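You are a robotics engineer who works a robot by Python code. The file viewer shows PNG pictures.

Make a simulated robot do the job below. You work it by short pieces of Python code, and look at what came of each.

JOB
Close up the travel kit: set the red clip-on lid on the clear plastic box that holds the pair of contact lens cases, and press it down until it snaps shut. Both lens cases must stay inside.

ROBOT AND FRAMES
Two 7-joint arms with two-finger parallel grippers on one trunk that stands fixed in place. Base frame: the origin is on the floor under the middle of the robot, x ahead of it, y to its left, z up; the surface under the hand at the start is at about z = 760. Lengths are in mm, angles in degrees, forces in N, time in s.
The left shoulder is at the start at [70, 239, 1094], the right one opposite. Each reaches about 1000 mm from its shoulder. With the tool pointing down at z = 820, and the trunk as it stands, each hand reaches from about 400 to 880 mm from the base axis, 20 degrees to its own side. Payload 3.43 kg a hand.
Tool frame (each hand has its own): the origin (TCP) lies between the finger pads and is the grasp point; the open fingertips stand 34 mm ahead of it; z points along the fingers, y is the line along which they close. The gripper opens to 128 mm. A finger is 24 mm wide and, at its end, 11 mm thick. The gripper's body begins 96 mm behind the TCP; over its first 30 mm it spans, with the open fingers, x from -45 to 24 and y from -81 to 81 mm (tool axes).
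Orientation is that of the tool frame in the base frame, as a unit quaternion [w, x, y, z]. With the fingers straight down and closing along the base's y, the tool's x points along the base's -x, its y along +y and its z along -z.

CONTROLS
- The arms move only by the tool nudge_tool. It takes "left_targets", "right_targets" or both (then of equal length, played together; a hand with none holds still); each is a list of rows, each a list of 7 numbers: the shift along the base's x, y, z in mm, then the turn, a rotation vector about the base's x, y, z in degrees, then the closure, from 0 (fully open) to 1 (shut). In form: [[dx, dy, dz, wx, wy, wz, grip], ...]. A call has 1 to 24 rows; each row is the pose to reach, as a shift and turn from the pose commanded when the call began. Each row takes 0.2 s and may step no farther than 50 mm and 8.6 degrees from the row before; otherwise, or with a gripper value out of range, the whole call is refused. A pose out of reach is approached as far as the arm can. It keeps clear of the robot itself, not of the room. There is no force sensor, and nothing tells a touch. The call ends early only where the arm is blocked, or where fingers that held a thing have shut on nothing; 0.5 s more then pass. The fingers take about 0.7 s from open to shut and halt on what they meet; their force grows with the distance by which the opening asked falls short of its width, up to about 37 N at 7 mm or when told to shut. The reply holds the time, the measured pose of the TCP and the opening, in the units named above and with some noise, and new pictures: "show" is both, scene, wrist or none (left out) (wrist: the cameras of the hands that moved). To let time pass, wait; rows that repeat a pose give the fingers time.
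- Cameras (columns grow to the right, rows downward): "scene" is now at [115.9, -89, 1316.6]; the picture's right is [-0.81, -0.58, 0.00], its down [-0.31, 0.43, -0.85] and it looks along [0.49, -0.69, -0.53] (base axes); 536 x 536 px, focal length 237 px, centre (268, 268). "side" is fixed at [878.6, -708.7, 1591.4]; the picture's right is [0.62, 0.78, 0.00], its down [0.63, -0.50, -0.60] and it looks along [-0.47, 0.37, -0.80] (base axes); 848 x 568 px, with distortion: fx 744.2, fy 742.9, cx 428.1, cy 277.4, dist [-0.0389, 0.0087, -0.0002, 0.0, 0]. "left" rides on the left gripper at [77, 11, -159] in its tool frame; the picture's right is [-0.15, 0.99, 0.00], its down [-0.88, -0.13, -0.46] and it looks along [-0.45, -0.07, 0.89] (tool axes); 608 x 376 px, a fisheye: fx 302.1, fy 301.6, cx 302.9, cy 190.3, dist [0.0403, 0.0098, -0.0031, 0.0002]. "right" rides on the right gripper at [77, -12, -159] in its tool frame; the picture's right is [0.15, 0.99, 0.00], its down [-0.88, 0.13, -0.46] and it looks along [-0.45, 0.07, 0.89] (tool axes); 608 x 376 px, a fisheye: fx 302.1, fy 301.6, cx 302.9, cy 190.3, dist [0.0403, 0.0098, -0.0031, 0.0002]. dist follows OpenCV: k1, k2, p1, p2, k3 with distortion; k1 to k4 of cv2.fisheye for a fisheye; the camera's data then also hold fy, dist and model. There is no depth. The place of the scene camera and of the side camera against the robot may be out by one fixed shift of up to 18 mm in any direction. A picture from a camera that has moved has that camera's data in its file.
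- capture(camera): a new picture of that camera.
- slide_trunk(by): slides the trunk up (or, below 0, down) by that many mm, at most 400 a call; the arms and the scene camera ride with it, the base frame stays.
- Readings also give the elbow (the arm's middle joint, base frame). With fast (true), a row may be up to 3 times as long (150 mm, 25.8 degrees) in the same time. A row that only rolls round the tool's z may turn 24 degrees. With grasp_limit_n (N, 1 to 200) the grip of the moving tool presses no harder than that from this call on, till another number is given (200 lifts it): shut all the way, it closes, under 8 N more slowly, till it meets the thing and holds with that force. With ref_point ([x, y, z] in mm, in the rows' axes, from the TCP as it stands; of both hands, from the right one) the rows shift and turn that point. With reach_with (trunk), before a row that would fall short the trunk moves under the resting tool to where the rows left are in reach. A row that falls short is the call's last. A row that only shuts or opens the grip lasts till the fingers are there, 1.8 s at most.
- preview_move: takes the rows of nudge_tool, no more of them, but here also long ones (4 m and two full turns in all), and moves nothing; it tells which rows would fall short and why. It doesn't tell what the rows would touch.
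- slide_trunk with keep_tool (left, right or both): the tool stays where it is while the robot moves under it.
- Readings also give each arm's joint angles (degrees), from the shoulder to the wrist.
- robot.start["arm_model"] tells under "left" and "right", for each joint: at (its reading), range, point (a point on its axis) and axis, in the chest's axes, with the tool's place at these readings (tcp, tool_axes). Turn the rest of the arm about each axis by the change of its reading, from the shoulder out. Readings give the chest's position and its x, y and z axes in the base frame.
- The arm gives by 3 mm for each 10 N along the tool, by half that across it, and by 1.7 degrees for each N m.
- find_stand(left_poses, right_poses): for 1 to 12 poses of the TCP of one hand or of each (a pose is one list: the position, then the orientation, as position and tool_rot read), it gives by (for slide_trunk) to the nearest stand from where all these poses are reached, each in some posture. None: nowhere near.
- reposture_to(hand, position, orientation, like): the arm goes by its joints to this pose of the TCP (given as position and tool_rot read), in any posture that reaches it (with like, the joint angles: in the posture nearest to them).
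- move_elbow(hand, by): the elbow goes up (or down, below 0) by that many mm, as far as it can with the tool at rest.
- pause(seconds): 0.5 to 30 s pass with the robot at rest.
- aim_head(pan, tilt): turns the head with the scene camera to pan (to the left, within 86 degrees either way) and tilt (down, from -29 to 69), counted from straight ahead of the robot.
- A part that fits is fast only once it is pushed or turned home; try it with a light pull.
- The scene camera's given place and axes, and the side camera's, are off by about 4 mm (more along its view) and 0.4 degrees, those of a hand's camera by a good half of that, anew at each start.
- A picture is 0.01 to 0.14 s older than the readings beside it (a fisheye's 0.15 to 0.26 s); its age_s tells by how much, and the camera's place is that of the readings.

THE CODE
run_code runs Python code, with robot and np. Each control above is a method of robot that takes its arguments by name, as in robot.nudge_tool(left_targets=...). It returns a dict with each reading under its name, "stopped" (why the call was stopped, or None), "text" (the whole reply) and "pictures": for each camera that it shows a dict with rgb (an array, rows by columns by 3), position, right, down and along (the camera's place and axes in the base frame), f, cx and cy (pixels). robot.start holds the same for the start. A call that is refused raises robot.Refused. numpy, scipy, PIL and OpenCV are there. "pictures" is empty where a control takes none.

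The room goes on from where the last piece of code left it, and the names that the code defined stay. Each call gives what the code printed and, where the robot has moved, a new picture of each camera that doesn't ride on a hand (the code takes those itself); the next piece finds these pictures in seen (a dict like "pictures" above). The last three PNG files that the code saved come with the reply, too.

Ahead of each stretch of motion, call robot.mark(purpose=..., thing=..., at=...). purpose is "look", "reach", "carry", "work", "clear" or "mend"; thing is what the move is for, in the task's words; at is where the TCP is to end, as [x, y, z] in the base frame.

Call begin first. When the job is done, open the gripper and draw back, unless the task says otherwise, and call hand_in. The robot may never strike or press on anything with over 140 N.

Request:
begin()

```text
The code runs in /workdir/runs/start0.
time_s: 0.0
left_position: [521.6, -30.5, 1043.0]
left_tool_rot: [-0.001, 0.0, 1.0, 0.0]
left_finger_gap: 128.1
left_joint angles: [99.5, 10.9, -72.5, 98.2, -77.6, 107.4, -89.4]
left_elbow: [488.1, 289.4, 1172.8]
right_position: [336.1, -466.5, 1040.4]
right_tool_rot: [-0.001, 0.001, 1.0, -0.001]
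right_finger_gap: 128.1
right_joint angles: [8.4, 95.7, 22.9, 130.0, -64.5, 109.5, -134.9]
right_elbow: [90.4, -664.2, 1152.0]
trunk travel left (down, up): [-574.0, 366.0]
chest position: [3.1, -2.7, 1094.8]
chest axes: [[1.0, 0.0002, -0.0031], [-0.0002, 1.0, 0.002], [0.0031, -0.002, 1.0]]
head pan, tilt: [-54.5, 31.6]
at 0 s; pictures: scene, side
```

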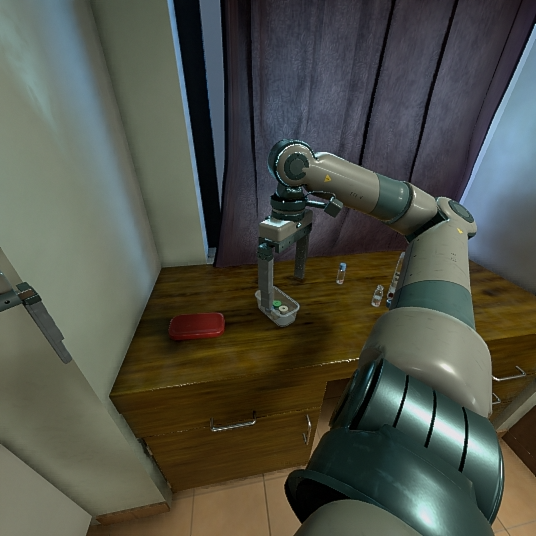

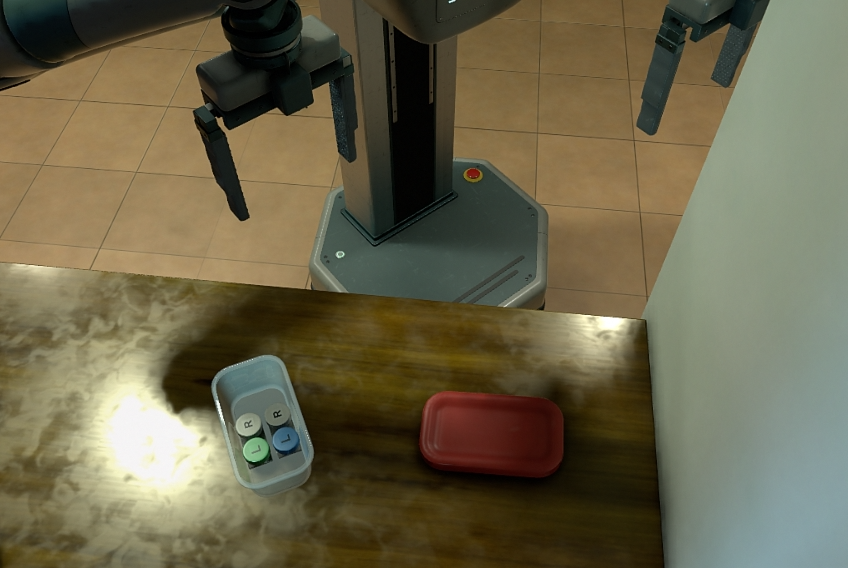

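```python
import numpy as np, cv2
from PIL import Image
print(robot.start.keys())
P={}
for c in ['scene','side','left','right']:
    r=robot.capture(camera=c)
    P[c]=r['pictures'][c]
    print(c,{k:v for k,v in P[c].items() if k!='rgb'})
    Image.fromarray(P[c]['rgb']).save(f'{c}0.png')
print(robot.start['arm_model'])
im=Image.fromarray(P['side']['rgb']).crop((180,330,600,520)).resize((1680,760),Image.LANCZOS); im.save('sidez.png')
```

```text
dict_keys(['stopped', 'text', 'time_s', 'left_position', 'left_tool_rot', 'left_finger_gap', 'left_joint angles', 'left_elbow', 'right_position', 'right_tool_rot', 'right_finger_gap', 'right_joint angles', 'right_elbow', 'trunk travel left (down, up)', 'chest position', 'chest axes', 'head pan, tilt', 'pictures', 'arm_model'])
scene {'position': array([ 115.9,  -89. , 1316.6]), 'right': array([-0.8136, -0.5814,  0.0014]), 'down': array([-0.3074,  0.4282, -0.8498]), 'along': array([ 0.4935, -0.6919, -0.5271]), 'f': 236.8, 'cx': 268.0, 'cy': 268.0, 'age_s': 0.016}
side {'position': array([ 878.6, -708.7, 1591.4]), 'right': array([0.6249, 0.7807, 0.    ]), 'down': array([ 0.6261, -0.5011, -0.5975]), 'along': array([-0.4664,  0.3733, -0.8019]), 'f': 744.2, 'cx': 428.1, 'cy': 277.4, 'fy': 742.9, 'dist': array([-0.0389,  0.0087, -0.0002,  0.    ,  0.    ]), 'model': 'radial', 'age_s': 0.055}
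left {'position': array([ 443.8,  -19.2, 1203.2]), 'right': array([1.454e-01, 9.894e-01, 8.000e-04]), 'down': array([ 0.8809, -0.1297,  0.4551]), 'along': array([ 0.4504, -0.0655, -0.8904]), 'f': 302.1, 'cx': 302.9, 'cy': 190.3, 'fy': 301.6, 'dist': array([ 0.0403,  0.0098, -0.0031,  0.0002]), 'model': 'fisheye', 'age_s': 0.201}
right {'position': array([ 260.2, -478.2, 1199.5]), 'right': array([-1.476e-01,  9.890e-01,  7.000e-04]), 'down': array([0.8809, 0.1312, 0.4547]), 'along': array([ 0.4496,  0.0677, -0.8907]), 'f': 302.1, 'cx': 302.9, 'cy': 190.3, 'fy': 301.6, 'dist': array([ 0.0403,  0.0098, -0.0031,  0.0002]), 'model': 'fisheye', 'age_s': 0.196}
{'left': {'at': [99.5, 10.95, -72.47, 98.18, -77.6, 107.44, -89.41], 'range': [[-66.0, 170.0], [-23.0, 147.0], [-147.0, 147.0], [2.0, 144.0], [-164.0, 164.0], [-115.0, 115.0], [-172.0, 172.0]], 'point': [[66.6, 165.4, 0.2], [66.6, 241.6, 0.1], [190.9, 266.0, 21.3], [485.3, 292.6, 81.4], [516.0, 191.7, 120.8], [513.5, -26.5, 190.0], [513.8, -26.6, 135.0]], 'axis': [[0.0, -1.0, 0.002], [-0.1682, 0.0019, 0.9858], [-0.9678, -0.1903, -0.1648], [0.2168, -0.2975, -0.9298], [0.011, 0.9531, -0.3024], [0.9999, -0.0099, 0.0053], [-0.0053, 0.0029, 1.0]], 'slides': [False, False, False, False, False, False, False], 'tcp': [514.7, -27.1, -45.9], 'tool_axes': [[-1.0, -0.0004, -0.0053], [-0.0004, 1.0, -0.0029], [0.0053, -0.0029, -1.0]]}, 'right': {'at': [8.4, 95.72, 22.93, 129.96, -64.48, 109.46, -134.89], 'range': [[-66.0, 170.0], [-23.0, 147.0], [-147.0, 147.0], [2.0, 144.0], [-164.0, 164.0], [-115.0, 115.0], [-172.0, 172.0]], 'point': [[66.6, -161.1, 0.9], [66.6, -237.3, 1.0], [64.6, -365.1, 14.0], [88.0, -662.2, 61.1], [177.0, -614.1, 110.6], [328.8, -460.9, 187.1], [329.1, -461.1, 132.1]], 'axis': [[0.0, -1.0, 0.002], [-0.9888, -0.0003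, -0.1493], [-0.0149, -0.9948, 0.1005], [-0.522, 0.0935, 0.8478], [0.6632, 0.6695, 0.3345], [-0.7089, 0.7053, -0.0061], [0.0054, -0.0033, -1.0]], 'slides': [False, False, False, False, False, False, False], 'tcp': [330.0, -461.7, -48.9], 'tool_axes': [[-1.0, -0.0005, -0.0054], [-0.0005, 1.0, -0.0033], [0.0054, -0.0033, -1.0]]}}
at 0 s; pictures: left0.png, right0.png, sidez.png
```

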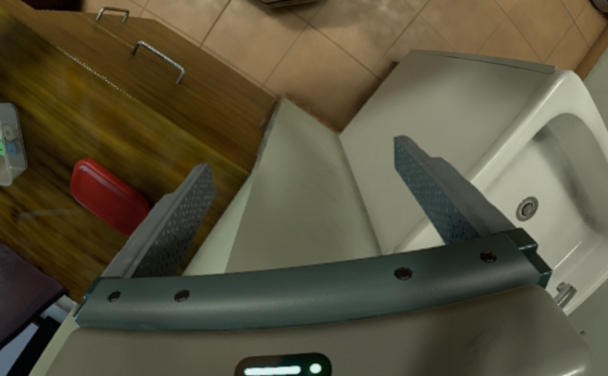

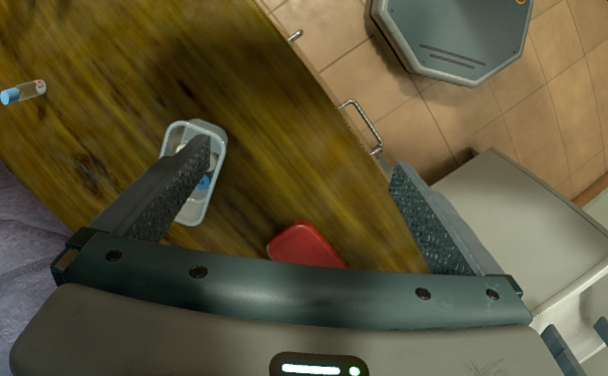

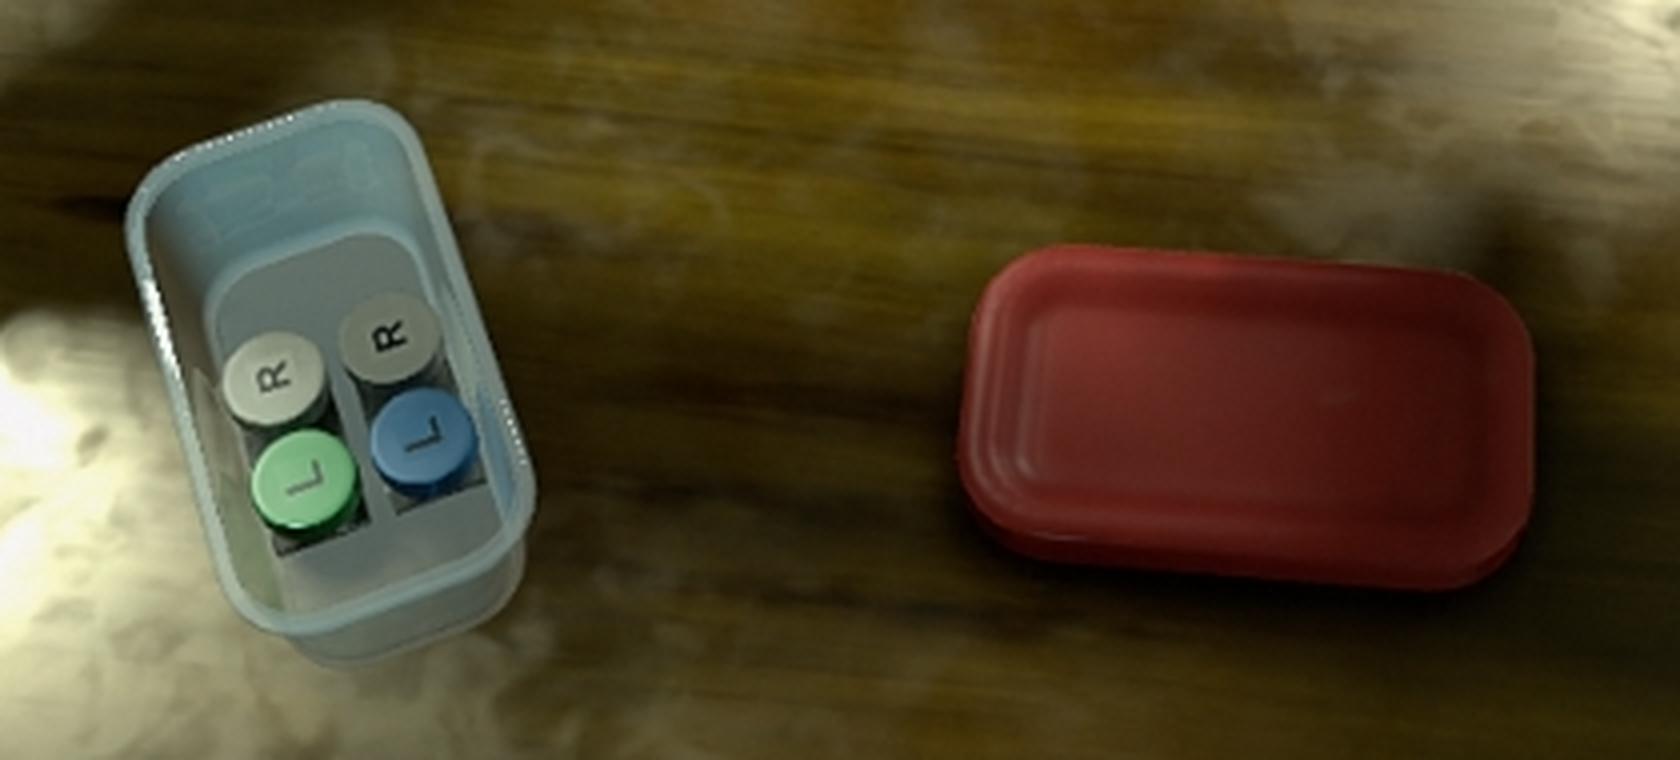

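```python
def camR(c): return np.array([c['right'],c['down'],c['along']],float)
def K_(c): return np.array([[c['f'],0,c['cx']],[0,c.get('fy',c['f']),c['cy']],[0,0,1]],float)
def proj(c,X):
    X=np.atleast_2d(np.array(X,float)); Y=(X-c['position'])@camR(c).T
    m=c.get('model')
    if m=='fisheye':
        return cv2.fisheye.projectPoints(Y.reshape(-1,1,3),np.zeros(3),np.zeros(3),K_(c),np.array(c['dist'],float))[0].reshape(-1,2)
    d=np.array(c['dist'],float) if m else np.zeros(5)
    return cv2.projectPoints(Y.reshape(-1,1,3),np.zeros(3),np.zeros(3),K_(c),d)[0].reshape(-1,2)
def ray(c,uv):
    uv=np.array(uv,float).reshape(-1,1,2); m=c.get('model')
    if m=='fisheye': n=cv2.fisheye.undistortPoints(uv,K_(c),np.array(c['dist'],float))
    else: n=cv2.undistortPoints(uv,K_(c),np.array(c['dist'],float) if m else np.zeros(5))
    n=n.reshape(-1,2); d=np.c_[n,np.ones(len(n))]@camR(c)
    return d/np.linalg.norm(d,axis=1,keepdims=True)
def onz(c,uv,z):
    d=ray(c,uv); t=(z-c['position'][2])/d[:,2]; return c['position']+d*t[:,None]
def zoom(c,box,s,name=None,gamma=1.0):
    a=c['rgb'].astype(float)/255; a=(a**gamma*255).astype(np.uint8)
    im=Image.fromarray(a).crop(box); im=im.resize((im.width*s,im.height*s),Image.BICUBIC)
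    if name: im.save(name)
    return im
zoom(P['scene'],(150,270,320,360),9,'a.png',0.7)
zoom(P['right'],(140,100,370,290),6,'b.png',0.7)
zoom(P['left'],(0,80,180,260),6,'c.png',0.7)
for z in (760,775,820):
    print(z,onz(P['side'],[(492,433),(263,422)],z).round(0).tolist(),onz(P['scene'],[(197,325),(277,303)],z).round(0).tolist())
```

```text
760 [[626.0, -408.0, 760.0], [441.0, -617.0, 760.0]] [[620.0, -404.0, 760.0], [472.0, -644.0, 760.0]]
775 [[631.0, -414.0, 775.0], [449.0, -618.0, 775.0]] [[607.0, -396.0, 775.0], [462.0, -629.0, 775.0]]
820 [[645.0, -430.0, 820.0], [473.0, -623.0, 820.0]] [[566.0, -370.0, 820.0], [433.0, -584.0, 820.0]]
at 0 s; pictures: a.png, b.png, c.png
```

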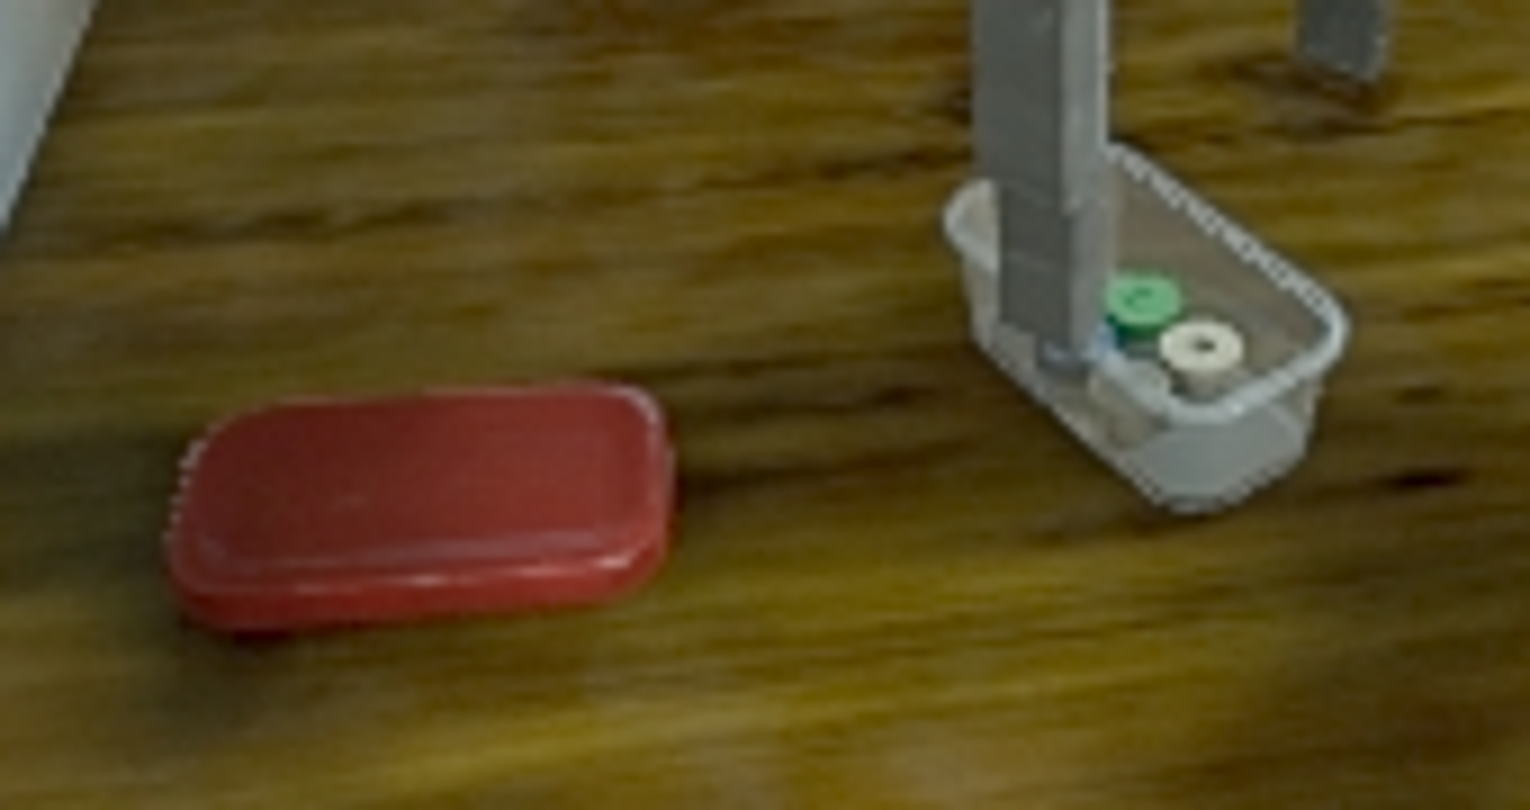

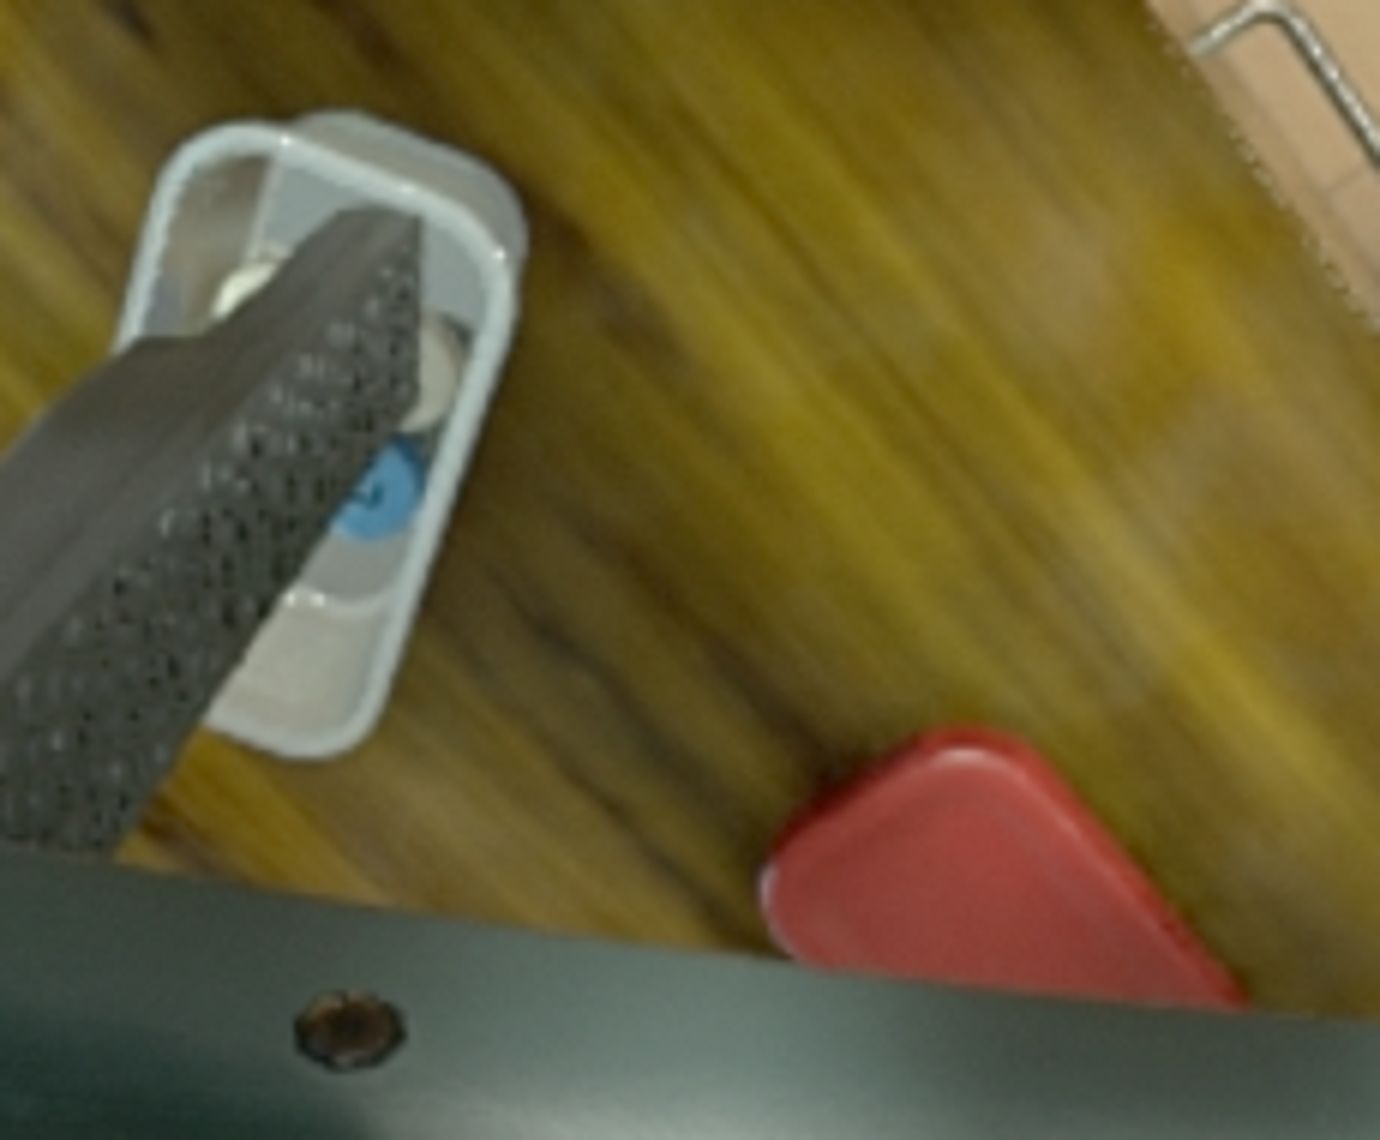

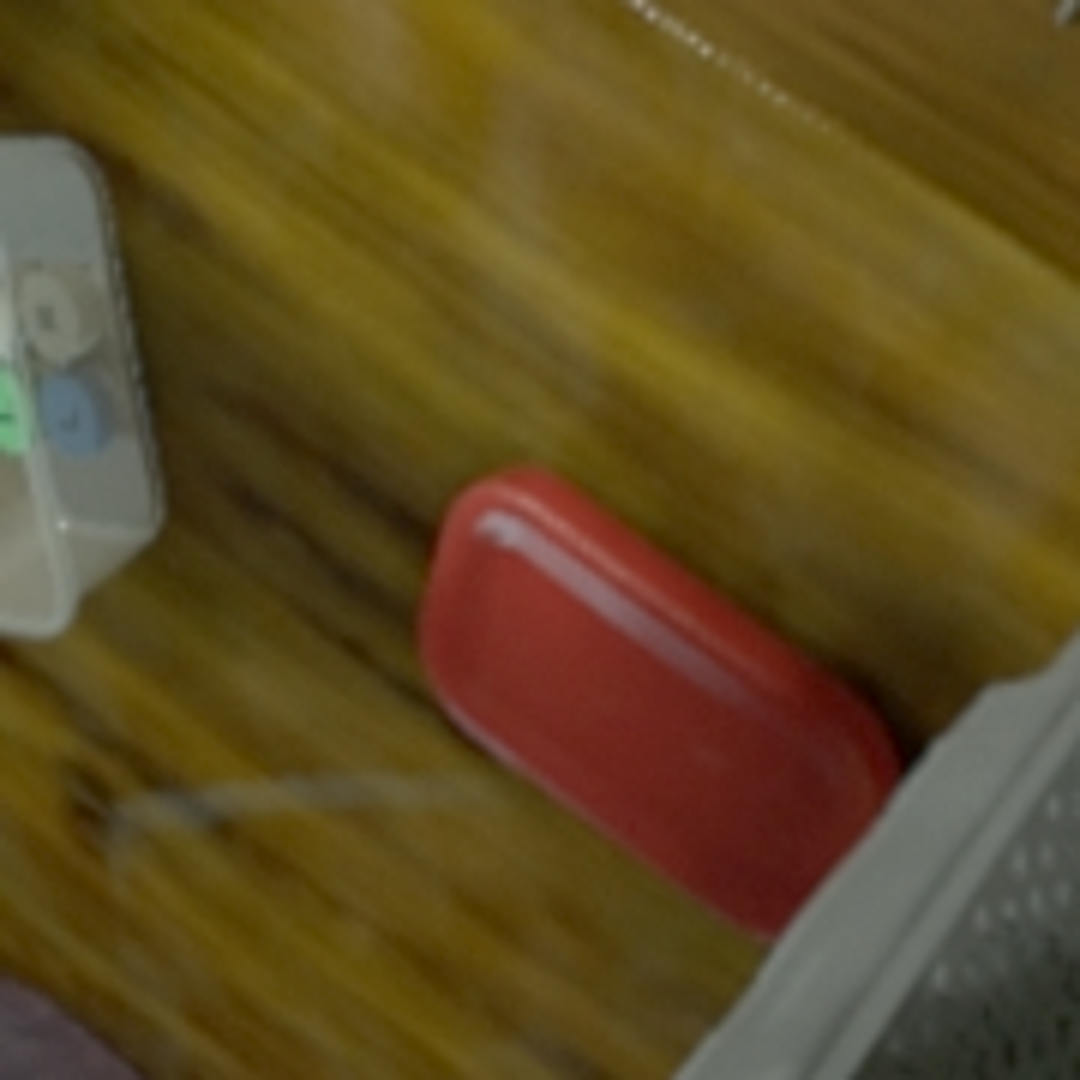

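```python
from scipy.optimize import least_squares
from scipy.spatial.transform import Rotation as Rot
from scipy.spatial import ConvexHull
from scipy import ndimage as ndi
def avgcap(cam,n=6):
    cs=[robot.capture(camera=cam)['pictures'][cam] for _ in range(n)]
    c=dict(cs[0]); c['rgbf']=np.mean([k['rgb'].astype(float) for k in cs],0); c['rgb']=c['rgbf'].round().astype(np.uint8)
    for k in ('position','right','down','along'): c[k]=np.mean([q[k] for q in cs],0)
    return c
A={c:avgcap(c) for c in ['scene','side','left','right']}
for c in A: print(c,A[c]['position'],A[c]['along'])
def rr(cx,cy,th,a,b,r,z,n=12):
    pts=[]
    for i,(sx,sy) in enumerate([(1,1),(-1,1),(-1,-1),(1,-1)]):
        t=np.linspace(0,np.pi/2,n)+i*np.pi/2
        pts.append(np.c_[sx*(a/2-r)+r*np.cos(t),sy*(b/2-r)+r*np.sin(t)])
    p=np.vstack(pts); c,s=np.cos(np.radians(th)),np.sin(np.radians(th))
    p=p@np.array([[c,s],[-s,c]])+[cx,cy]
    return np.c_[p,np.full(len(p),z)]
def densify(p,step=6):
    o=[]
    for i in range(len(p)):
        a,b=p[i],p[(i+1)%len(p)]; k=max(1,int(np.linalg.norm(b-a)/step))
        o+= [a+(b-a)*j/k for j in range(k)]
    return np.array(o)
def ortho(c,ctr,z,half=100,s=4,gamma=0.7):
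    g=(np.arange(2*half*s)+.5)/s-half
    X,Y=np.meshgrid(ctr[0]+g,ctr[1]-g)
    uv=proj(c,np.c_[X.ravel(),Y.ravel(),np.full(X.size,z)]).reshape(X.shape+(2,)).astype(np.float32)
    im=cv2.remap(c['rgb'],uv[...,0],uv[...,1],cv2.INTER_CUBIC)
    return ((im/255.)**gamma*255).astype(np.uint8)
Image.fromarray(np.vstack([np.hstack([ortho(A[c],(625,-408),770) for c in cs]) for cs in (['scene','side'],['left','right'])])).save('a.png')
Image.fromarray(np.vstack([np.hstack([ortho(A[c],(455,-615),810) for c in cs]) for cs in (['scene','side'],['left','right'])])).save('b.png')
```

```text
scene [ 115.9  -89.  1316.6] [ 0.4935 -0.6919 -0.5271]
side [ 878.6 -708.7 1591.4] [-0.4664  0.3733 -0.8019]
left [ 443.8  -19.2 1203.2] [ 0.4504 -0.0655 -0.8904]
right [ 260.2 -478.2 1199.5] [ 0.4496  0.0677 -0.8907]
at 0 s; pictures: a.png, b.png
```

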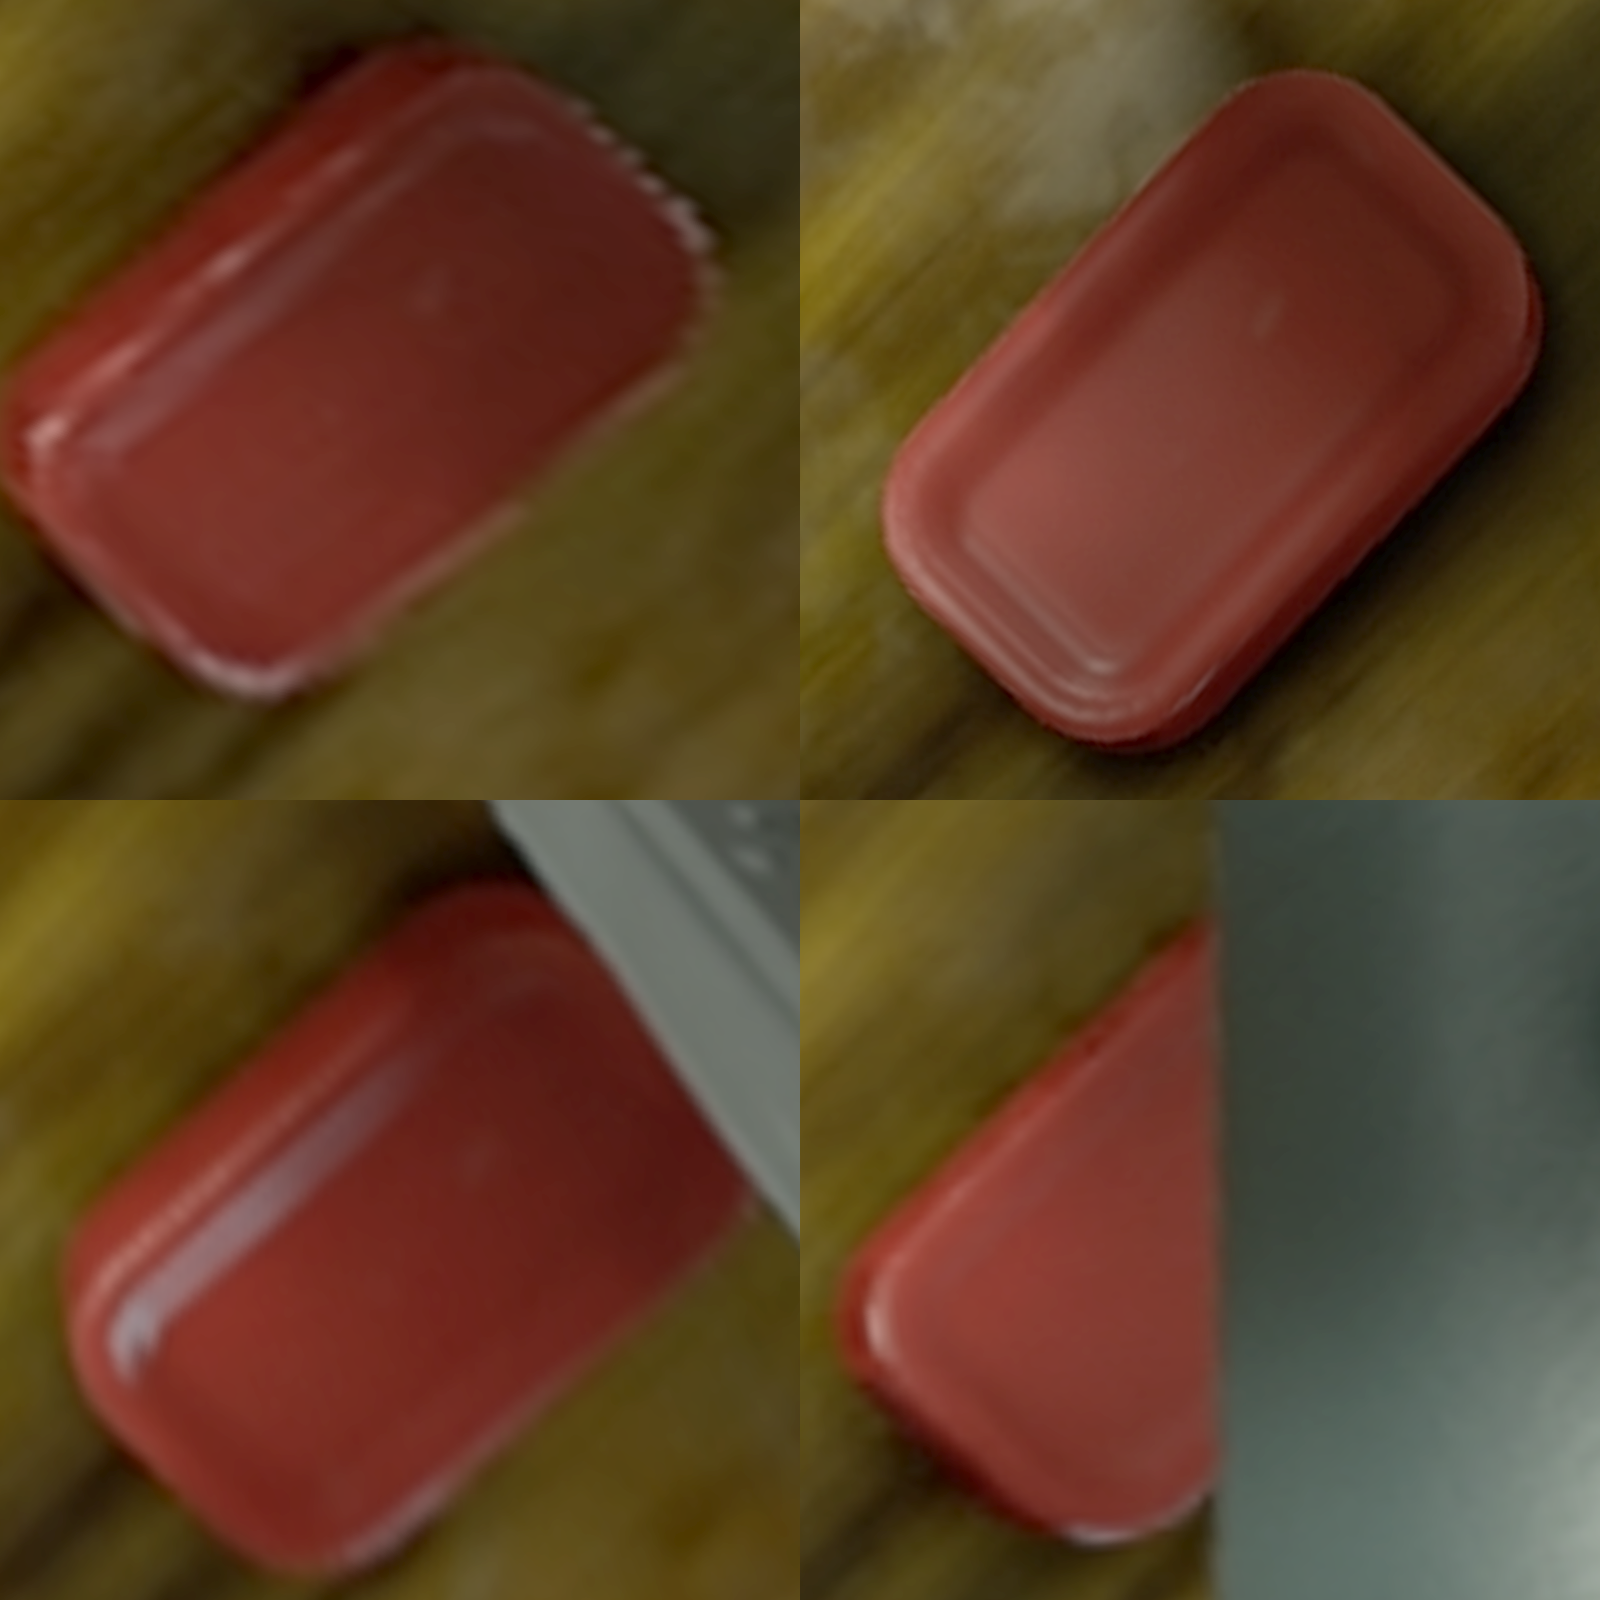

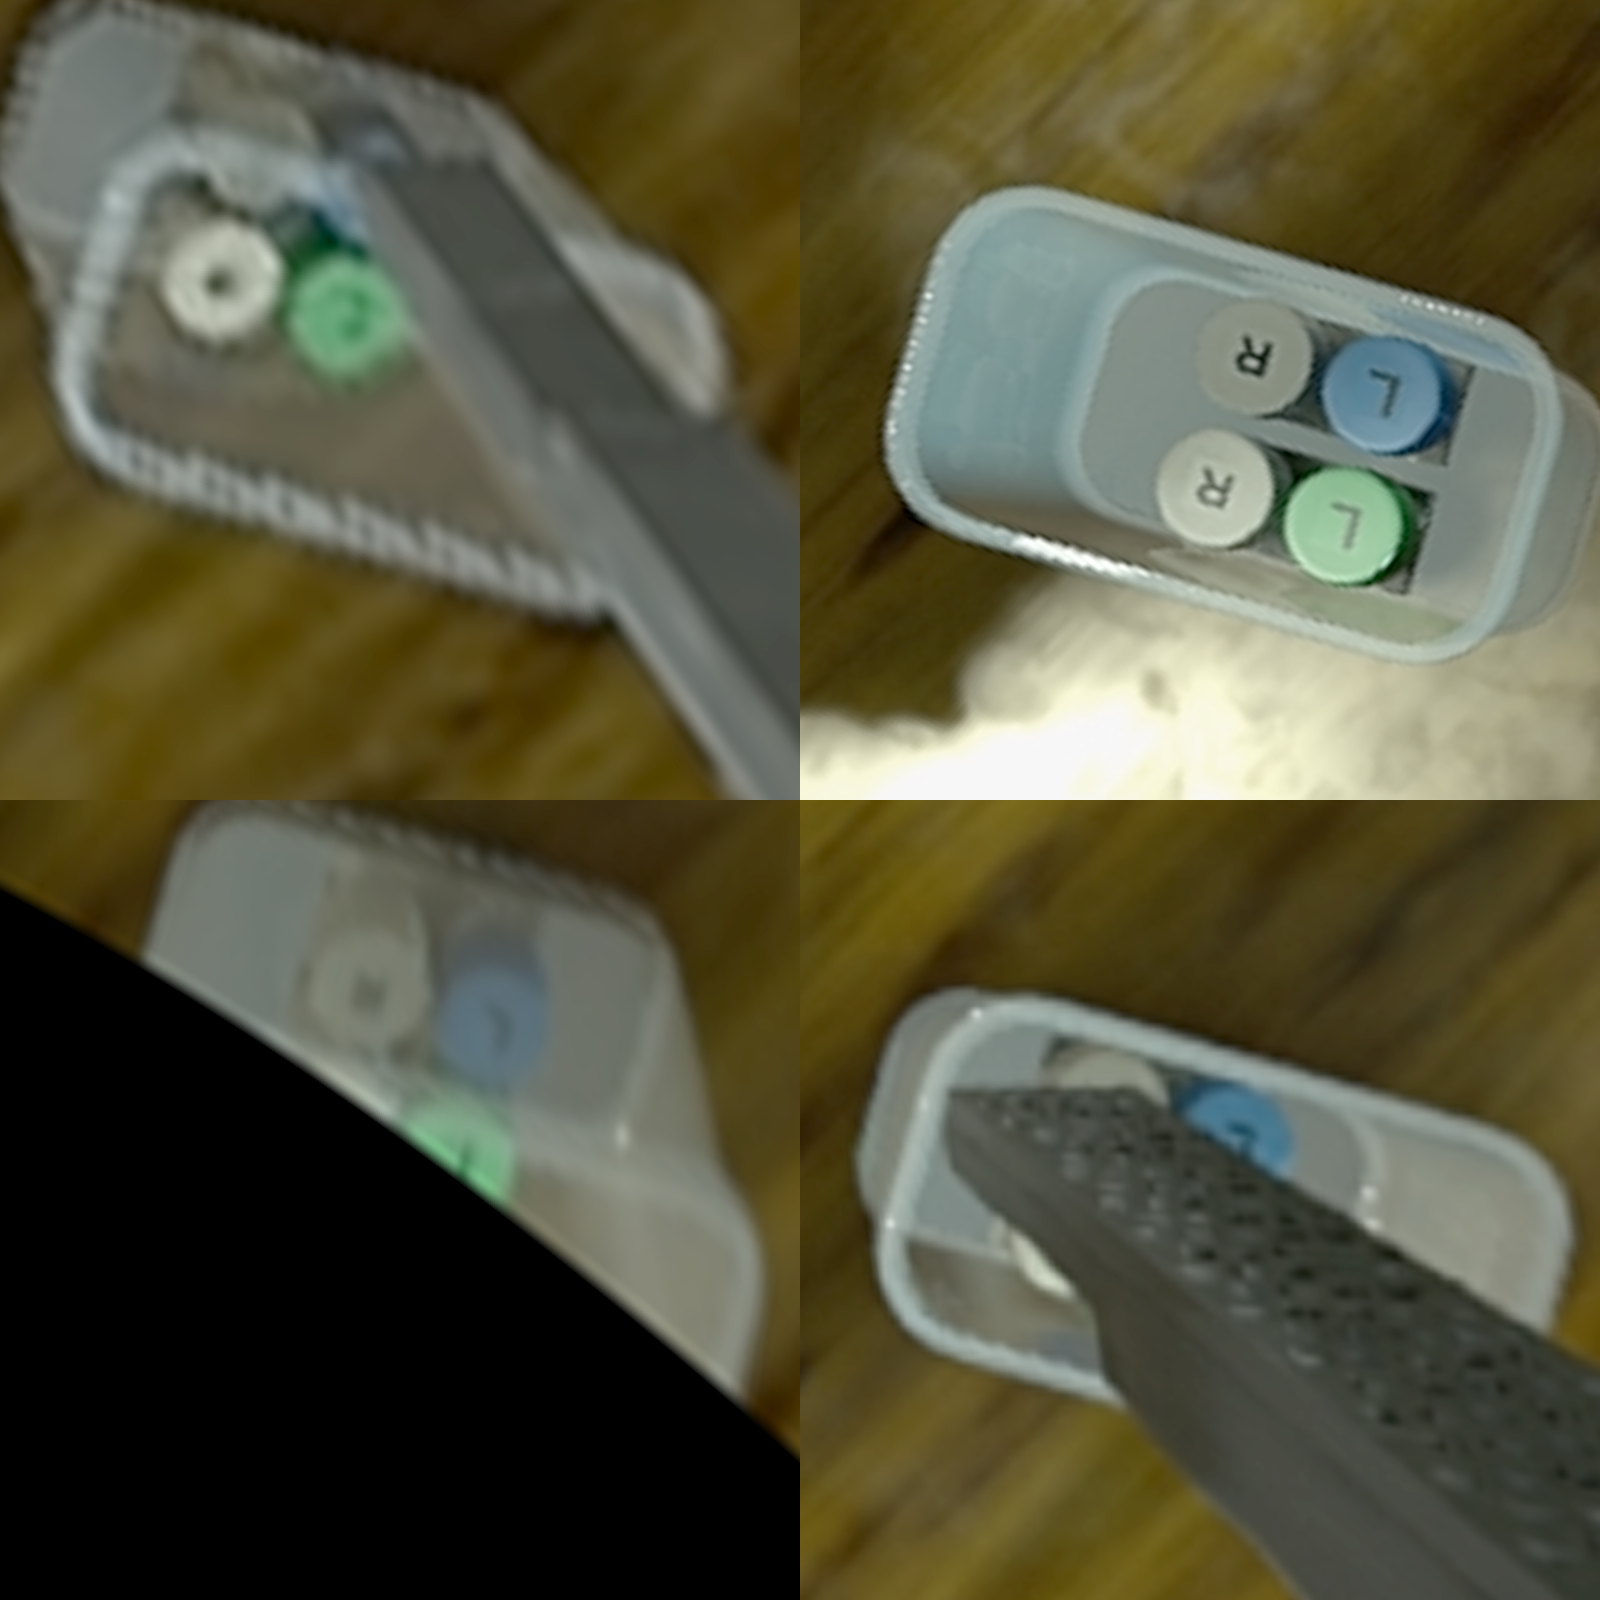

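```python
def redness(c):
    a=c['rgbf'] if 'rgbf' in c else c['rgb'].astype(float)
    return (a[...,0]-a[...,1]*1.25)
def redcontour(c,box,thr=12,s=6):
    x0,y0,x1,y1=box
    r=redness(c)[y0:y1,x0:x1]
    r=cv2.resize(r,None,fx=s,fy=s,interpolation=cv2.INTER_CUBIC)
    m=(r>thr).astype(np.uint8)
    cs,_=cv2.findContours(m,cv2.RETR_EXTERNAL,cv2.CHAIN_APPROX_NONE)
    k=max(cs,key=cv2.contourArea).reshape(-1,2)
    return (k+.5)/s-.5+[x0,y0]
BX={'scene':(160,305,235,348),'side':(405,378,580,490),'left':(60,150,165,245),'right':(255,210,360,280)}
def draw(c,box,s,curves=(),pts=(),gamma=0.6):
    im=np.array(zoom(c,box,s,None,gamma)).copy()
    for cv_,col in curves:
        p=((cv_-box[:2]+.5)*s-.5)
        cv2.polylines(im,[(p*16).round().astype(np.int32)],True,col,1,cv2.LINE_AA,4)
    for pp,col in pts:
        for p in ((pp-box[:2]+.5)*s-.5): cv2.circle(im,tuple(p.round().astype(int).tolist()),1,col,-1)
    return im
def tile(ims,name,ncol=2):
    h=max(i.shape[0] for i in ims); w=max(i.shape[1] for i in ims)
    n=(len(ims)+ncol-1)//ncol; o=np.zeros((h*n,w*ncol,3),np.uint8)
    for k,i in enumerate(ims): o[k//ncol*h:k//ncol*h+i.shape[0],k%ncol*w:k%ncol*w+i.shape[1]]=i
    Image.fromarray(o).save(name)
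SC={'scene':11,'side':5,'left':8,'right':8}
LC={c:redcontour(A[c],BX[c],8)[::6] for c in A}
tile([draw(A[c],BX[c],SC[c],pts=[(LC[c],(0,255,0))],gamma=0.5) for c in A],'a.png')
zoom(A['scene'],(150,295,245,360),16,'b.png',0.45)
zoom(A['side'],(400,365,610,505),8,'c.png',0.45)
```

```text
at 0 s; pictures: a.png, b.png, c.png
```

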